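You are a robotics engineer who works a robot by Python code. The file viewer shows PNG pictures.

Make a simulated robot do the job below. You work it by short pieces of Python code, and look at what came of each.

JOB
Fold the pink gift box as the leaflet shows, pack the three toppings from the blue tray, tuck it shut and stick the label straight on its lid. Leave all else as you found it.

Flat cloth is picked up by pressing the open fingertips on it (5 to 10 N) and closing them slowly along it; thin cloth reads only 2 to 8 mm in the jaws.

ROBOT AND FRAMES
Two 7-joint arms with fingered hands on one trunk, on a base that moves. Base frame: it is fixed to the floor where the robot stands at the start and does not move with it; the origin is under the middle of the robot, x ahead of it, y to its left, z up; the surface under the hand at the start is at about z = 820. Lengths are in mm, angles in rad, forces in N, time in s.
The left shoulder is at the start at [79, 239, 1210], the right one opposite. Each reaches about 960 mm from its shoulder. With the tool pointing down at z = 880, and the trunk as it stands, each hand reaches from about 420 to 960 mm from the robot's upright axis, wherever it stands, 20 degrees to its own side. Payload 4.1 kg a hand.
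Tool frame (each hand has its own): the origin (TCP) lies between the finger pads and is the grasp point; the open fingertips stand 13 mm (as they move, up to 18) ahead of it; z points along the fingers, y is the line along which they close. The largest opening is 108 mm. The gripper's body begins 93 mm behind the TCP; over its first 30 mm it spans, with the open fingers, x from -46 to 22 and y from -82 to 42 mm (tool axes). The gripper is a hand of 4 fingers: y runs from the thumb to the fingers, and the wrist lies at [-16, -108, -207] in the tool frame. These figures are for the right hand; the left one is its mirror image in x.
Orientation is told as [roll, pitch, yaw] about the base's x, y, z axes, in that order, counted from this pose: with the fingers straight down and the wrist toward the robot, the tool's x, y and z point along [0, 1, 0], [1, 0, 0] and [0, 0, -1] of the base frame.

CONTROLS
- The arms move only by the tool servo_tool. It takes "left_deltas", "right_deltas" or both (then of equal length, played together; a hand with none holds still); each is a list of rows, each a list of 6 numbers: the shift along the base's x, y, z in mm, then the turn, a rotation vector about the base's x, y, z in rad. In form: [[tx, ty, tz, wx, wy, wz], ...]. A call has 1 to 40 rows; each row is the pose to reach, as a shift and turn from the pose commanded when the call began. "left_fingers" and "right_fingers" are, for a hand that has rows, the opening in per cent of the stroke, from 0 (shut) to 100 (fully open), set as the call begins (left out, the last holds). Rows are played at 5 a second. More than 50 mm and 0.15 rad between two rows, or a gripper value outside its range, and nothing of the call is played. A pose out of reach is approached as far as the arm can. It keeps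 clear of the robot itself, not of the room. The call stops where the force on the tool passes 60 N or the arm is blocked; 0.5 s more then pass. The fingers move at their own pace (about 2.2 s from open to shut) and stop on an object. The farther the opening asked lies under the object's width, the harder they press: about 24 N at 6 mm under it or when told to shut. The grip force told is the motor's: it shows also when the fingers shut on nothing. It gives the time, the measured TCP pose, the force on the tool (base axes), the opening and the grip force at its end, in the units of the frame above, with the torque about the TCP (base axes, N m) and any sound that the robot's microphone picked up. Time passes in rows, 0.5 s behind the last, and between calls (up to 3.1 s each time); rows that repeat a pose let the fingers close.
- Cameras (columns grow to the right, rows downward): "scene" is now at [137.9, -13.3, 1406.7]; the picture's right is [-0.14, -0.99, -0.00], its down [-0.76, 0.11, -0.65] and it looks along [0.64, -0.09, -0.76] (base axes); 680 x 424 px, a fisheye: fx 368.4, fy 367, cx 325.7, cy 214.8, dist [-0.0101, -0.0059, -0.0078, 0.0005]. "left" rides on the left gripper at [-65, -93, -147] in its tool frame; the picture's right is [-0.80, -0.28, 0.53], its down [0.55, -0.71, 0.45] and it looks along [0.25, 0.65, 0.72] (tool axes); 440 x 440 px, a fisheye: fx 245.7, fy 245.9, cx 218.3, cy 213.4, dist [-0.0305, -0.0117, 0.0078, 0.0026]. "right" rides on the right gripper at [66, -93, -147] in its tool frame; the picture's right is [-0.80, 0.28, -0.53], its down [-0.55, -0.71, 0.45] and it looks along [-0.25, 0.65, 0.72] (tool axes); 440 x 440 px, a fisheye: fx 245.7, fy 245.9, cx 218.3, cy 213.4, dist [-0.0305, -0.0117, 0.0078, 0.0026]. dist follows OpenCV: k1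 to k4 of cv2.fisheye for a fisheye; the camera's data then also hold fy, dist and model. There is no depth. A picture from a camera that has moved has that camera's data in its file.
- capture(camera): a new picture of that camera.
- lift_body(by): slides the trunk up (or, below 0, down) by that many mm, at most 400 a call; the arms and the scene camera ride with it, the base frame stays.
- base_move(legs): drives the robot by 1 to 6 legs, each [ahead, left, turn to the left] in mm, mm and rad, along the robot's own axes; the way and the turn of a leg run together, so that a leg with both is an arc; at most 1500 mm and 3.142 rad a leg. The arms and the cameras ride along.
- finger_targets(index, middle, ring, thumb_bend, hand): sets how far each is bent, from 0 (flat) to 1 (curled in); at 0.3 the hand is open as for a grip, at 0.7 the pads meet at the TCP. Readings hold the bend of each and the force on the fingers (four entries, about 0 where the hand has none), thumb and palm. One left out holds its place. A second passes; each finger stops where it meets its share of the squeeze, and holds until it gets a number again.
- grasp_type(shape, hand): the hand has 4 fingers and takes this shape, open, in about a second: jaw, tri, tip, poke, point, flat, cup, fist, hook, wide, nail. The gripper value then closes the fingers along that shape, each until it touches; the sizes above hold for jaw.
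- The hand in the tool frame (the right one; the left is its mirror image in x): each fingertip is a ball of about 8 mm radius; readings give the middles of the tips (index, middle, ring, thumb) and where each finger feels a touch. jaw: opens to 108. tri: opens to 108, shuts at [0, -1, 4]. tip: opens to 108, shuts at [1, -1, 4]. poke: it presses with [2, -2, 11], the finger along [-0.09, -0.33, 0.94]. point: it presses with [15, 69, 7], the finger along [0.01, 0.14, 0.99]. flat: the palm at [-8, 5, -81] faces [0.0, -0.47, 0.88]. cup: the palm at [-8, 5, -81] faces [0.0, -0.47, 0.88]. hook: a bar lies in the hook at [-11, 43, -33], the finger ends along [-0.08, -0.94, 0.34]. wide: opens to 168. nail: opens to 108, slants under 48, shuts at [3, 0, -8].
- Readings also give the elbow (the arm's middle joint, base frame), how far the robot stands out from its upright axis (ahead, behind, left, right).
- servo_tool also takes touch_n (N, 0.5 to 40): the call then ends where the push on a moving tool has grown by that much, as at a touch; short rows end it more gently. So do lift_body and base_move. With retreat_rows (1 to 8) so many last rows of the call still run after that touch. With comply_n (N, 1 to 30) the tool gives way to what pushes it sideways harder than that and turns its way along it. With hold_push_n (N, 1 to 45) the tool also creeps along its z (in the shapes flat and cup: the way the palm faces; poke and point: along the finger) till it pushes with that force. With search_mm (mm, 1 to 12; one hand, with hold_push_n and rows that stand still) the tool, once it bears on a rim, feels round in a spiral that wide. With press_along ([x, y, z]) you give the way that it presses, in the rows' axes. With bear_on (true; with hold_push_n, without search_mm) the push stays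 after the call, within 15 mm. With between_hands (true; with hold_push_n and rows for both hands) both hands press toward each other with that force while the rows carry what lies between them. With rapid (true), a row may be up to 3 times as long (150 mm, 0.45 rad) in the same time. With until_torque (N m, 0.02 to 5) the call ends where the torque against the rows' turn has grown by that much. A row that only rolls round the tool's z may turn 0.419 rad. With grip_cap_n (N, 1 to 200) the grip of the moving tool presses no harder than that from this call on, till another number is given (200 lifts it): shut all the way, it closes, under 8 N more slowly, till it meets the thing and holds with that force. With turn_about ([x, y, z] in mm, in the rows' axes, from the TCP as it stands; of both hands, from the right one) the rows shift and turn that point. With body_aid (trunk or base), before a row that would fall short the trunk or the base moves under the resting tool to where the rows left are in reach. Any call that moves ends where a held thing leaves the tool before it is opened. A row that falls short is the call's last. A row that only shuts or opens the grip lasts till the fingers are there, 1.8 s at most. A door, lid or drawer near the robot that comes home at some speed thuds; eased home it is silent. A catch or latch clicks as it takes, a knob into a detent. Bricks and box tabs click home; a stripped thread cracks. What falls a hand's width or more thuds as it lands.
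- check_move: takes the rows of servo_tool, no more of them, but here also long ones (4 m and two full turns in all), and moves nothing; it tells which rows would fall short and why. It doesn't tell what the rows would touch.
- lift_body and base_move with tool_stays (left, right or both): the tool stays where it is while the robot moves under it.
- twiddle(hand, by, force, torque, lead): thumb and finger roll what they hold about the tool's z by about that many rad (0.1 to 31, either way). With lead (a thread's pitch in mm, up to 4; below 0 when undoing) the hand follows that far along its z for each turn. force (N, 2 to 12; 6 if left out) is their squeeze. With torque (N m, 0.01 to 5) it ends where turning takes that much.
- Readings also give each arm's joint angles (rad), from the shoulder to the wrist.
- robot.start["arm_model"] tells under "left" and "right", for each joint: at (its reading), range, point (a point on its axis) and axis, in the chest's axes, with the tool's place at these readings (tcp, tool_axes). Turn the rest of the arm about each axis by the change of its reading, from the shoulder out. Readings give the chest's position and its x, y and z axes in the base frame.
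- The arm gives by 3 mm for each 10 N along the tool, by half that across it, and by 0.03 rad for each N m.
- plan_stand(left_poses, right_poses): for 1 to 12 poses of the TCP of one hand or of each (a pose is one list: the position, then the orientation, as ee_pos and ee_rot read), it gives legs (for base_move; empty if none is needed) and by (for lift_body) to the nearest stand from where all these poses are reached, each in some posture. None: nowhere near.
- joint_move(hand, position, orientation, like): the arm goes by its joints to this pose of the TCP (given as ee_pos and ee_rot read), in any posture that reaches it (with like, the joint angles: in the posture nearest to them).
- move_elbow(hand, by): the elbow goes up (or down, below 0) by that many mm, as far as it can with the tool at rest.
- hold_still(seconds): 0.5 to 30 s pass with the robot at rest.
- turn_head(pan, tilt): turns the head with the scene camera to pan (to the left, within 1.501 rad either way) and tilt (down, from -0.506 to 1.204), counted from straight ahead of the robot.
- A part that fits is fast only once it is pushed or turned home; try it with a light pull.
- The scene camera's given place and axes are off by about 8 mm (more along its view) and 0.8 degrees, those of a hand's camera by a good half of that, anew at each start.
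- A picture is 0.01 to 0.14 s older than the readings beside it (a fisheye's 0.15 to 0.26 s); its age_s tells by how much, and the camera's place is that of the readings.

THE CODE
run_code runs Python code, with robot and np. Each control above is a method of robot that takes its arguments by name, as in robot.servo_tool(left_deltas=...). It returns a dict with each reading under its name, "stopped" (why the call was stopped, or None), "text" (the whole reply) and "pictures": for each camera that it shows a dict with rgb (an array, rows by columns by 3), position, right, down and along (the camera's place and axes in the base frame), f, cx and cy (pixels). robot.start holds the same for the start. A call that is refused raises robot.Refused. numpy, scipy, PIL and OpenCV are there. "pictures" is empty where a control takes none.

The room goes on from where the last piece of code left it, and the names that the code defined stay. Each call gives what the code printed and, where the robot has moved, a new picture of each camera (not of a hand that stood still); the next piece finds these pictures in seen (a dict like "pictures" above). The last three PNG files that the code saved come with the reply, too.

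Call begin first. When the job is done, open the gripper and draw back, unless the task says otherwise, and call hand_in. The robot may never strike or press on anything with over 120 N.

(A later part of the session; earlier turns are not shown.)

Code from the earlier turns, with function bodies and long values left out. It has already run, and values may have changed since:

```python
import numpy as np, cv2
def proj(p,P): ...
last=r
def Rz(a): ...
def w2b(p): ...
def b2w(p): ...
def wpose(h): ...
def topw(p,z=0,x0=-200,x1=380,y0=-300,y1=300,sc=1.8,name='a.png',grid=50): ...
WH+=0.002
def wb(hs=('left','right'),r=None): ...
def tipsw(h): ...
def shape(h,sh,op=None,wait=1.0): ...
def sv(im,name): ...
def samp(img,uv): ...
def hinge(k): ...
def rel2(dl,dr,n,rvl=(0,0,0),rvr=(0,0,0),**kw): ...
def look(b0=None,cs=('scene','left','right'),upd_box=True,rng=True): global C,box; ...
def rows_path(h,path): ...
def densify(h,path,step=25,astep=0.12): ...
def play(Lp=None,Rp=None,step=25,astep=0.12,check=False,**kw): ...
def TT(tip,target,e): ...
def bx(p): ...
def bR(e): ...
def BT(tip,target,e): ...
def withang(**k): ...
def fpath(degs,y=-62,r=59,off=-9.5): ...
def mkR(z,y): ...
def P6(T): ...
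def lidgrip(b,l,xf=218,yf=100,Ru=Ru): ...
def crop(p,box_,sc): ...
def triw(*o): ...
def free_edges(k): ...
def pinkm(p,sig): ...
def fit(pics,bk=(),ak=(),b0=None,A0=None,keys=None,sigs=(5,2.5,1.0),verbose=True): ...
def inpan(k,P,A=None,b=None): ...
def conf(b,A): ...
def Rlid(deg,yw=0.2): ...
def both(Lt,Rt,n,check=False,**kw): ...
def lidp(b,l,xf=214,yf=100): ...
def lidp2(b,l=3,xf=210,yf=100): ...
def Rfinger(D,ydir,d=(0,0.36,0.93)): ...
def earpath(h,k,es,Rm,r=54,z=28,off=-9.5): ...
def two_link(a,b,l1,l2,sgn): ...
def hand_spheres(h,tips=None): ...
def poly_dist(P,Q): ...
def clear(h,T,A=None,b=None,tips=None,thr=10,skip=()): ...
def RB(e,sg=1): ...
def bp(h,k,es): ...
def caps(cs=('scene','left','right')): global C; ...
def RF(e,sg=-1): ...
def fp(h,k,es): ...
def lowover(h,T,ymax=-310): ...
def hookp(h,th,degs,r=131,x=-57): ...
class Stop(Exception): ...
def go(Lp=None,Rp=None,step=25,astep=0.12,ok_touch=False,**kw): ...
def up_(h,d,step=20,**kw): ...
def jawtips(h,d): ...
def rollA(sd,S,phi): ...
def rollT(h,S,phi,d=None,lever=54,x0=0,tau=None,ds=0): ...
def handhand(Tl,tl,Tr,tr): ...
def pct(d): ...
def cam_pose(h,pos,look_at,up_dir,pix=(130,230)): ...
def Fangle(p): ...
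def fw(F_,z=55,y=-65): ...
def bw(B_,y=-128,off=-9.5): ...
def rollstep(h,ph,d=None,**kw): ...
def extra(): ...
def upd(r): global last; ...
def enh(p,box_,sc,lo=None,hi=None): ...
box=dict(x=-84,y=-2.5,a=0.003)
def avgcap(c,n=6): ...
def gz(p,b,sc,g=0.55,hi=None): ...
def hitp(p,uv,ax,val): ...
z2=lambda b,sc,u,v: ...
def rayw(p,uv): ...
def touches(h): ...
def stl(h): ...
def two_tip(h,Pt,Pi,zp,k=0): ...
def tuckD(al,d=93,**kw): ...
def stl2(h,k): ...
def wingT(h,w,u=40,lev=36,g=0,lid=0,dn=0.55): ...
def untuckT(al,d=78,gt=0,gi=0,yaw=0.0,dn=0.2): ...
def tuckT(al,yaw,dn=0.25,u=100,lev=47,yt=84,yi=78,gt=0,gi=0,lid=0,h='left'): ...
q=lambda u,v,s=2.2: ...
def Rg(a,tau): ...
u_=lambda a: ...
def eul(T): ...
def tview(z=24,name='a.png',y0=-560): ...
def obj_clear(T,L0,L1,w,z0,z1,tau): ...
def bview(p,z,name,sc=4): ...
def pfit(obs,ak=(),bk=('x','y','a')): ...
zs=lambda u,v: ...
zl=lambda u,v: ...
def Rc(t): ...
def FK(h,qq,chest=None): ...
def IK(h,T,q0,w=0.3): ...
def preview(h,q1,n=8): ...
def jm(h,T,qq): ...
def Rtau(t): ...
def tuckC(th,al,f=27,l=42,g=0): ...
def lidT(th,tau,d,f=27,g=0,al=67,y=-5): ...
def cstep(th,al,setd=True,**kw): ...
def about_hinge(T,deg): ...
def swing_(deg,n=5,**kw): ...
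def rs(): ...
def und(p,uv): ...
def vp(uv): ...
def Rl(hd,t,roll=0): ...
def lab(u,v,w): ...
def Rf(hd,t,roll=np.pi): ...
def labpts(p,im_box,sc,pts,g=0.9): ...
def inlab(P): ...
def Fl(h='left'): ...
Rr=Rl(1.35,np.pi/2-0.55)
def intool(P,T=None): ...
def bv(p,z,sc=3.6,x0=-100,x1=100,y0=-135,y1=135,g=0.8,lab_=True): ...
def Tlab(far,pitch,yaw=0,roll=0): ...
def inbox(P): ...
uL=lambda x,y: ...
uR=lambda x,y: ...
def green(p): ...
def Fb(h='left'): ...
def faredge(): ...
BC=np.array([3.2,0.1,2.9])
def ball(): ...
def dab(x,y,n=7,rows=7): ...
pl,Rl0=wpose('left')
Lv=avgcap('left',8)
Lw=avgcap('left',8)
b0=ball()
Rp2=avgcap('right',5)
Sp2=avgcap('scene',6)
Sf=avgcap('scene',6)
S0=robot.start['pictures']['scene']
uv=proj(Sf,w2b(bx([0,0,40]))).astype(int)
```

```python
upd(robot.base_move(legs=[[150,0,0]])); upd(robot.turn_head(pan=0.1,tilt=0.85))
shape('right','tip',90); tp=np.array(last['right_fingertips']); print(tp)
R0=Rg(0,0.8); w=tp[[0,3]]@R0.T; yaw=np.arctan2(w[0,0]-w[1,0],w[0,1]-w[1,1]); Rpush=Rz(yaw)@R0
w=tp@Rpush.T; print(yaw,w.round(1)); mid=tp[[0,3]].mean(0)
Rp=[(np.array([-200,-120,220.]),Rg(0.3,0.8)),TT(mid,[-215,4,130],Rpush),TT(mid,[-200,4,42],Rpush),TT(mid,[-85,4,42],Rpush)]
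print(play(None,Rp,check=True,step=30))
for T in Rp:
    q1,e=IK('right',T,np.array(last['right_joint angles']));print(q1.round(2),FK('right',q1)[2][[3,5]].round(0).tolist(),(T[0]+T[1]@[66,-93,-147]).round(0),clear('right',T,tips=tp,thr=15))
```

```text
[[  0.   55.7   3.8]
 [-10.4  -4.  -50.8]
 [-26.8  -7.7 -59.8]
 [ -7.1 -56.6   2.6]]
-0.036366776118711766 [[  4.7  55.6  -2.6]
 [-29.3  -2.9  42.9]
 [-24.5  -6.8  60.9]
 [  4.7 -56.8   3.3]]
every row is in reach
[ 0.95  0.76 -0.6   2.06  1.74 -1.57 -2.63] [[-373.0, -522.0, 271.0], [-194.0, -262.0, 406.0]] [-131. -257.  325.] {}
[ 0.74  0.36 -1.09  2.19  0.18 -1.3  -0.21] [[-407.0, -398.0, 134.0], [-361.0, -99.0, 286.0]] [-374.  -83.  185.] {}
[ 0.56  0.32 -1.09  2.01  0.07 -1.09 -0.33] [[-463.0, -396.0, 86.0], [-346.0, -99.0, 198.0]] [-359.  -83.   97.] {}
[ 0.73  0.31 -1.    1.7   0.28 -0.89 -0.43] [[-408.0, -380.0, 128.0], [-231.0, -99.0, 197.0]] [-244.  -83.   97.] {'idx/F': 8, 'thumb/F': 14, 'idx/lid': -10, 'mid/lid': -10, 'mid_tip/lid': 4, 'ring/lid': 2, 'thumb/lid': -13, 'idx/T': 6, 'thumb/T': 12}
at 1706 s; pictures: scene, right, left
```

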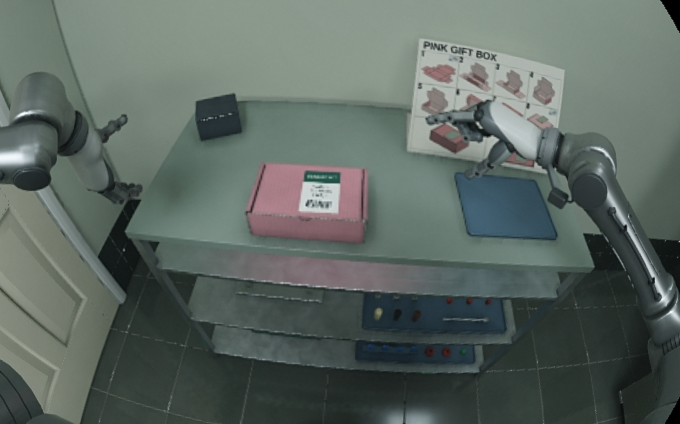

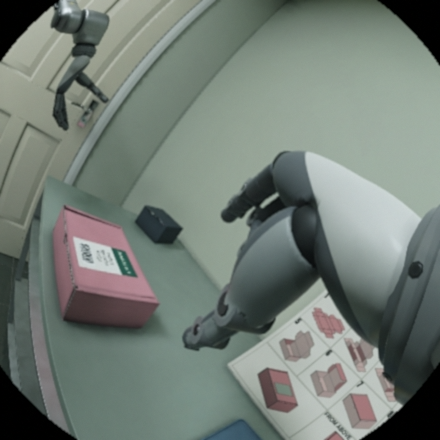

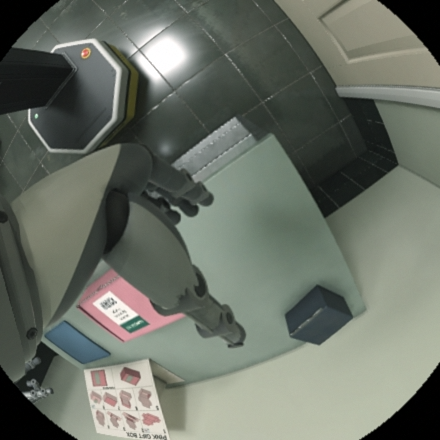

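```python
R0=Rg(0,1.0); w=tp[[0,3]]@R0.T; yaw=np.arctan2(w[0,0]-w[1,0],w[0,1]-w[1,1]); Rpush=Rz(yaw+0.005)@R0
Rp=[TT(mid,[-205,-10,190],Rpush),TT(mid,[-205,4,110],Rpush),TT(mid,[-192,4,42],Rpush)]
print(play(None,Rp+[TT(mid,[-90,4,42],Rpush)],check=True,step=30))
print(clear('right',TT(mid,[-173,4,42],Rpush),tips=tp,thr=8))
go(None,Rp[:2],step=25,astep=0.1); go(None,Rp[2:],step=10,touch_n=3); wb()
print(last['right_joint angles'],b2w(last['right_elbow']).round(0),tipsw('right').round(1))
go(None,[TT(mid,[-150,4,42],Rpush)],step=3,touch_n=6); print(Fb('right'),last['right_finger forces'],extra())
```

```text
right hand would fall short: row 19, 20, 21, 22, 23, 24, 25, 26, 27, 28, 29, 30, 31 (row 19: joint 6, 7 at its end (1 is at the shoulder); short by 10.0 mm and 0.105 rad; another posture of the arm reaches the last pose; with body_aid the robot looks for a place from which the rows are in reach)
{'idx/base': 7, 'idx_tip/base': 3, 'idx/F': 7, 'idx_tip/F': 3, 'ring/F': 5, 'idx/table': -13, 'idx_tip/table': -15}
l [-192.8  319.9  238.8] [ 0.057  1.098 -3.086] F [0.  0.  0.3] w 105.8 ff [0.1, 0.1, 0.0, 0.0, 0.0, 0.1]
r [-191.6  -57.3  200.1] [ 0.169 -0.101 -1.111] F [-0.1 -0.4 -0.2] w 97.2 ff [0.0, 0.1, 0.0, 0.0, 0.0, 0.0]
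  t 1711.9 stopped None ['right hand out of reach, approached as far as the arm can: row 22 (row 22: joint 6, 7 at its end (1 is at the shoulder); short by 7.0 mm and 0.07 rad)', "right joints allow a turn about the tool's z of: [0.0, -2.793]"]
Traceback (most recent call last):
  File "code227", line 5, in <module>
    go(None,Rp[:2],step=25,astep=0.1); go(None,Rp[2:],step=10,touch_n=3); wb()
    ~~^^^^^^^^^^^^^^^^^^^^^^^^^^^^^^^
  File "code69", line 27, in go
    if e>8: wb(); raise Stop(f'{h} off by {e:.1f}')
                  ^^^^^^^^^^^^^^^^^^^^^^^^^^^^^^^^^
Stop: right off by 111.1
at 1712 s; pictures: scene, right
```

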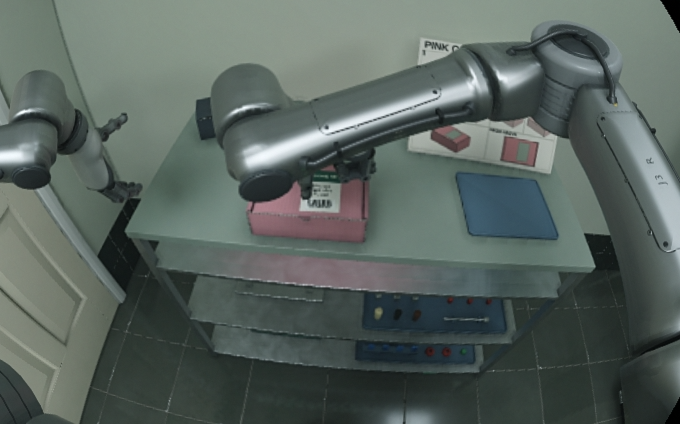

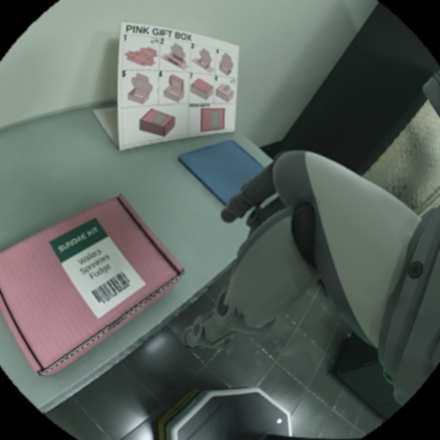

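```python
R0=np.array([[0,1,0],[1,0,0],[0,0,-1.]])
wb(); print(last['right_ee_rot'],last['right_joint angles'],b2w(last['right_elbow']).round(0))
p_,R_m,pts=FK('right',np.array(last['right_joint angles'])); print(p_.round(0),R_m.round(2)); print(wpose('right')[1].round(2))
```

```text
l [-192.8  319.9  238.8] [ 0.057  1.098 -3.086] F [0.  0.  0.3] w 105.8 ff [0.1, 0.1, 0.0, 0.0, 0.0, 0.1]
r [-191.6  -57.3  200.1] [ 0.169 -0.101 -1.111] F [-0.1 -0.4 -0.2] w 97.2 ff [0.0, 0.1, 0.0, 0.0, 0.0, 0.0]
  t 1711.9 stopped None ['right hand out of reach, approached as far as the arm can: row 22 (row 22: joint 6, 7 at its end (1 is at the shoulder); short by 7.0 mm and 0.07 rad)', "right joints allow a turn about the tool's z of: [0.0, -2.793]"]
[0.169, -0.101, -0.734] [1.709, 0.386, -1.515, 1.953, 1.368, -2.016, 3.021] [-289. -303.  462.]
[-194.  -57.  203.] [[ 0.87  0.44  0.2 ]
 [ 0.45 -0.89 -0.02]
 [ 0.17  0.1  -0.98]]
[[ 0.88  0.44  0.19]
 [ 0.45 -0.89 -0.01]
 [ 0.17  0.1  -0.98]]
at 1712 s; pictures: none, as the robot has not moved
```

```python
upd(robot.base_move(legs=[[-180,0,0]])); wb()
Rb=Rg(0,1.0); w=tp[[0,3]]@Rb.T; yaw=np.arctan2(w[0,0]-w[1,0],w[0,1]-w[1,1]); Rpush=Rz(yaw+0.005)@Rb
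print(yaw,(tp@Rpush.T).round(1))
print(clear('right',TT(mid,[-173,4,42],Rpush),tips=tp,thr=8))
T=TT(mid,[-380,-10,170],Rpush)
q1,e=IK('right',T,np.array([0.6,0.4,-0.9,2.0,0.1,-1.1,-0.3]));print(q1.round(2),e);preview('right',q1,10)
```

```text
l [-370.9  321.4  237.8] [ 0.057  1.098 -3.085] F [ 0.2 -0.7 -0.1] w 105.8 ff [0.1, 0.0, 0.0, 0.0, 0.0, 0.1]
r [-371.2  -57.5  200.3] [ 0.17  -0.101 -1.108] F [0.  0.1 0.2] w 97.2 ff [0.0, 0.0, 0.1, 0.0, 0.1, 0.0]
  t 1714.0 stopped None []
-0.025162819594700923 [[  4.3  55.6  -2.1]
 [-37.2  -3.3  36.2]
 [-36.   -7.   54.9]
 [  4.9 -56.7   4.6]]
{'idx/F': 7, 'idx_tip/F': 0, 'thumb/F': 7, 'thumb_tip/F': 0, 'idx_tip/T': 4, 'thumb_tip/T': 4}
[ 0.68  0.35 -1.04  2.23  0.04 -1.29 -0.37] 0.00018556979500443185
  tcp [-374.  -57.  202.] elbow [-468. -301.  463.] wrist [-477.   35.  391.]
  tcp [-391.  -32.  171.] elbow [-464. -311.  425.] wrist [-484.   28.  377.]
  tcp [-408.  -12.  149.] elbow [-465. -322.  386.] wrist [-492.   20.  365.]
  tcp [-423.    4.  133.] elbow [-469. -332.  348.] wrist [-499.    9.  355.]
  tcp [-432.   16.  124.] elbow [-477. -343.  310.] wrist [-506.   -3.  346.]
  tcp [-436.   23.  120.] elbow [-489. -353.  273.] wrist [-513.  -18.  337.]
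  tcp [-434.   27.  120.] elbow [-505. -363.  238.] wrist [-519.  -35.  329.]
  tcp [-426.   26.  125.] elbow [-524. -373.  204.] wrist [-526.  -53.  321.]
  tcp [-413.   20.  134.] elbow [-547. -382.  172.] wrist [-534.  -72.  313.]
  tcp [-399.    9.  149.] elbow [-573. -390.  143.] wrist [-542.  -93.  304.]
  tcp [-385.   -9.  169.] elbow [-601. -397.  116.] wrist [-552. -114.  294.]
at 1714 s; pictures: scene, right, left
```

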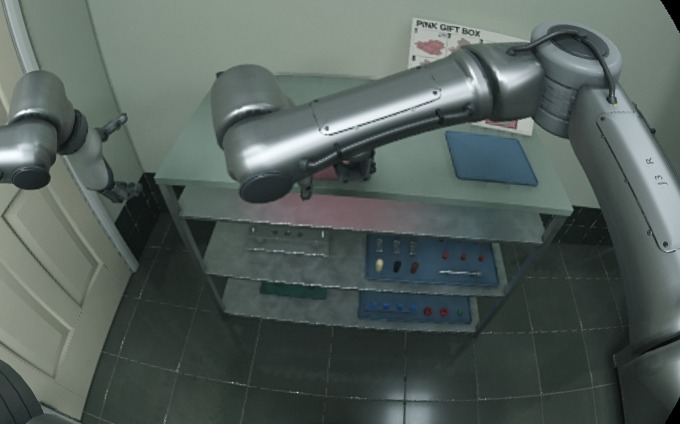

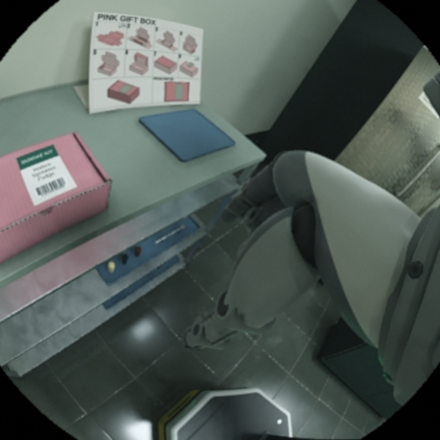

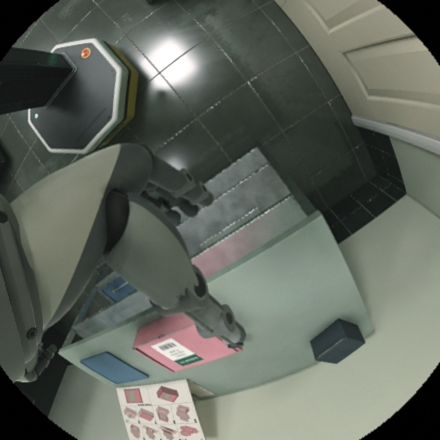

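```python
jm('right',T,q1); wb()
assert np.linalg.norm(wpose('right')[0]-T[0])<6
upd(robot.base_move(legs=[[170,0,0]])); wb()
Rp=[TT(mid,[-205,4,110],Rpush),TT(mid,[-192,4,42],Rpush)]
print(play(None,Rp+[TT(mid,[-90,4,42],Rpush)],check=True,step=20)); print(last['right_joint angles'],b2w(last['right_elbow']).round(0))
```

```text
right [-385.   -9.  168.] [0.969, 0.539, -1.325, 2.244, 0.017, -1.218, 0.042] [-535. -441.  216.] []
l [-371.1  321.3  238.1] [ 0.058  1.098 -3.085] F [ 0.5 -0.5 -0.2] w 105.8 ff [0.0, 0.1, 0.0, 0.0, 0.1, 0.0]
r [-385.1   -8.9  167.9] [-1.001  0.003  1.548] F [-0.2 -0.6  0. ] w 97.2 ff [0.0, 0.0, 0.0, 0.0, 0.0, 0.0]
  t 1717.3 stopped None []
l [-201.3  318.7  236. ] [ 0.056  1.095 -3.086] F [ 0.   0.  -0.1] w 105.8 ff [0.0, 0.0, 0.0, 0.0, 0.0, 0.0]
r [-214.4  -10.5  167. ] [-0.996  0.003  1.545] F [ 0.1  0.6 -0.1] w 97.2 ff [0.1, 0.0, 0.0, 0.0, 0.1, 0.1]
  t 1719.4 stopped None []
every row is in reach
[0.969, 0.539, -1.325, 2.243, 0.019, -1.22, 0.044] [-367. -444.  218.]
at 1719 s; pictures: scene, right, left
```

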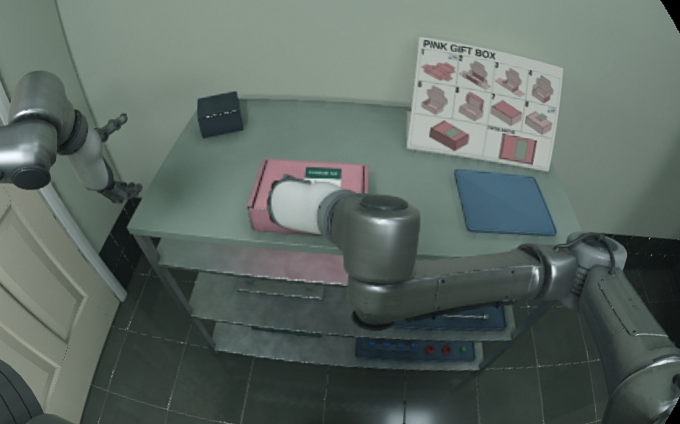

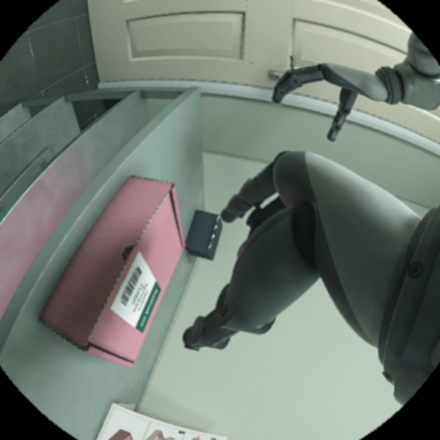

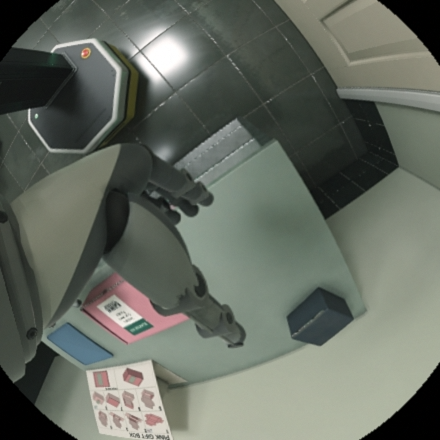

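```python
go(None,Rp,step=10,touch_n=3); print(tipsw('right').round(1))
go(None,[TT(mid,[-158,4,42],Rpush)],step=2,touch_n=6); print(Fb('right'),last['right_finger forces'],extra(),tipsw('right').round(1))
```

```text
[[-193.2   61.4   40.3]
 [-234.7    2.5   78.5]
 [-233.5   -1.2   97.2]
 [-192.2  -50.9   47.3]]
[-0.  -0.5 -0.7] [0.3, 0.1, 0.0, 0.0, 0.4, 0.1] [] [[-158.4   59.8   37.8]
 [-200.2    1.    75.9]
 [-199.    -2.8   94.5]
 [-158.1  -52.5   44.3]]
at 1729 s; pictures: scene, right
```

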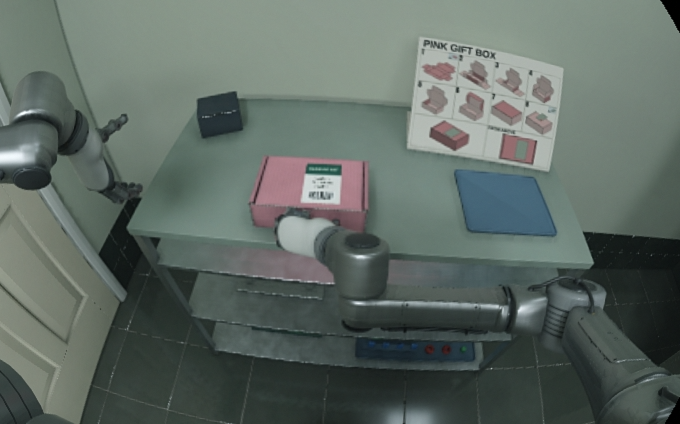

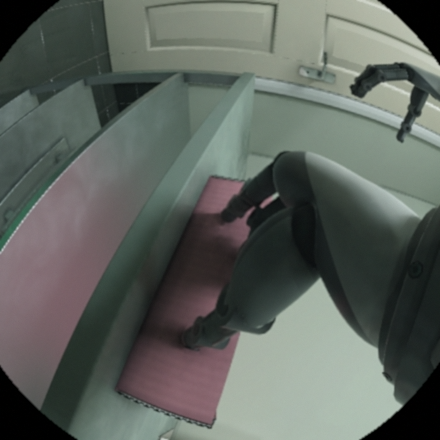

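```python
go(None,[TT(mid,[-89,4,42],Rpush)],step=3,touch_n=6); print(Fb('right'),last['right_finger forces'],extra())
go(None,[TT(mid,[-130,4,50],Rpush),TT(mid,[-170,4,120],Rpush)],step=12)
Rp=[TT(mid,[-170,-150,180],Rpush)]
print(play(None,Rp,check=True)); go(None,Rp,step=20)
upd(robot.grasp_type(shape='jaw',hand='right')); upd(robot.servo_tool(right_deltas=[[0]*6]*8,right_fingers=100))
upd(robot.base_move(legs=[[-130,0,0]])); upd(robot.turn_head(pan=0.1,tilt=0.7)); upd(robot.hold_still(seconds=5)); wb()
Sf=avgcap('scene',8); Rf_=avgcap('right',6)
box.update(x=-5,y=4,a=0.005)
uv=proj(Sf,w2b(bx([0,0,40]))).astype(int)
sv(gz(Sf,(uv[0]-70,uv[1]-45,uv[0]+70,uv[1]+45),7,g=0.9),'a.png'); sv(bv(Sf,73),'b.png')
```

```text
[-1.3  0.1  0. ] [0.3, 0.0, 0.0, 0.0, 0.6, 0.1] []
every row is in reach
l [-334.8  320.1  236.2] [ 0.055  1.097 -3.085] F [-0.1  0.2  0. ] w 105.8 ff [0.0, 0.1, 0.0, 0.0, 0.0, 0.1]
r [-306.4 -148.   179.7] [-1.003  0.     1.55 ] F [-0.4  0.4 -0.1] w 105.5 ff [0.0, 0.0, 0.0, 0.1, 0.0, 0.0]
  t 1749.8 stopped None []
at 1750 s; pictures: scene, right, left, a.png, b.png
```

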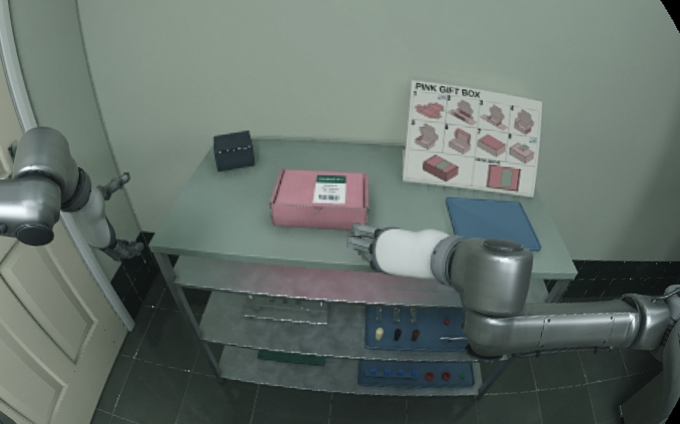

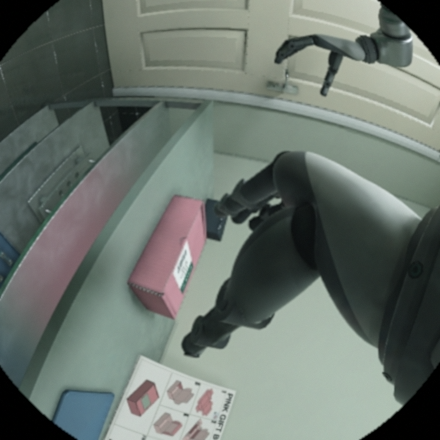

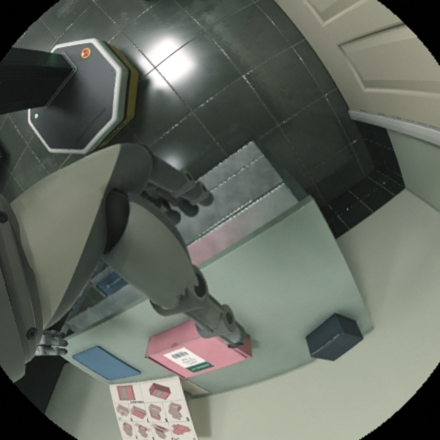

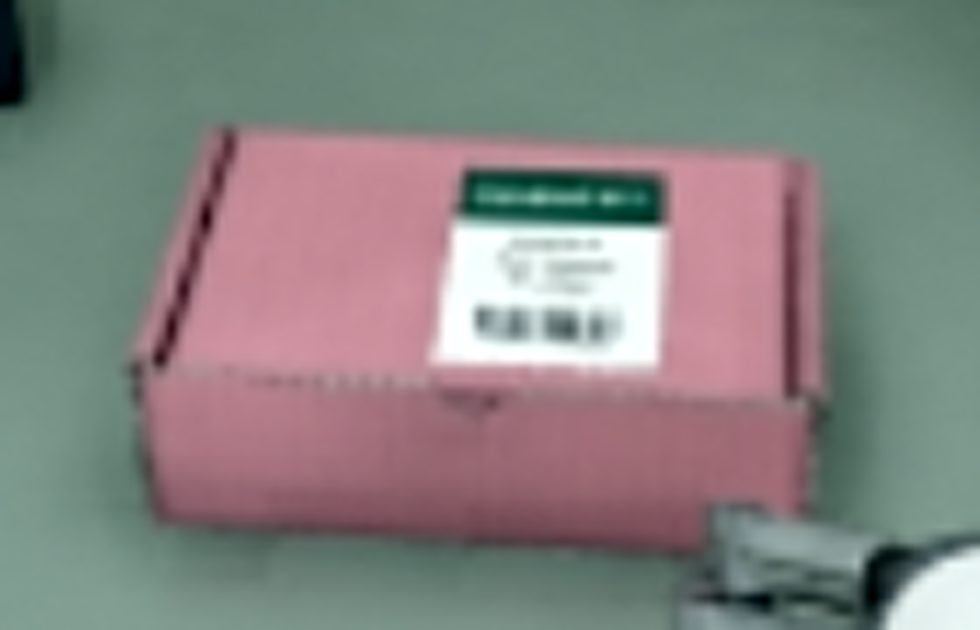

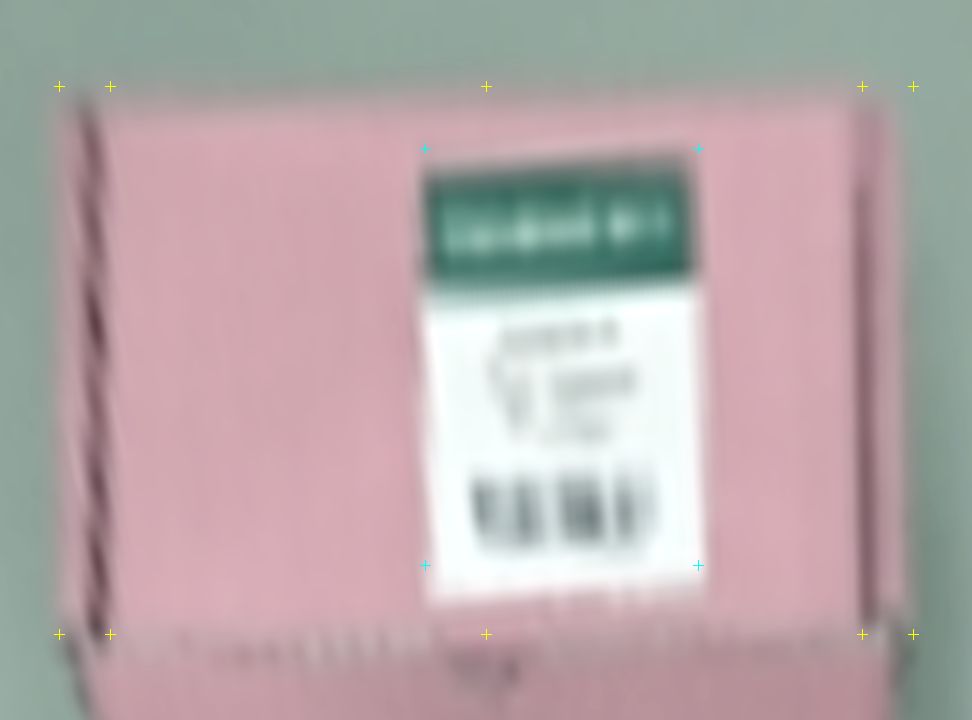

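Request:
hand_in()

```text
Handed in.
```

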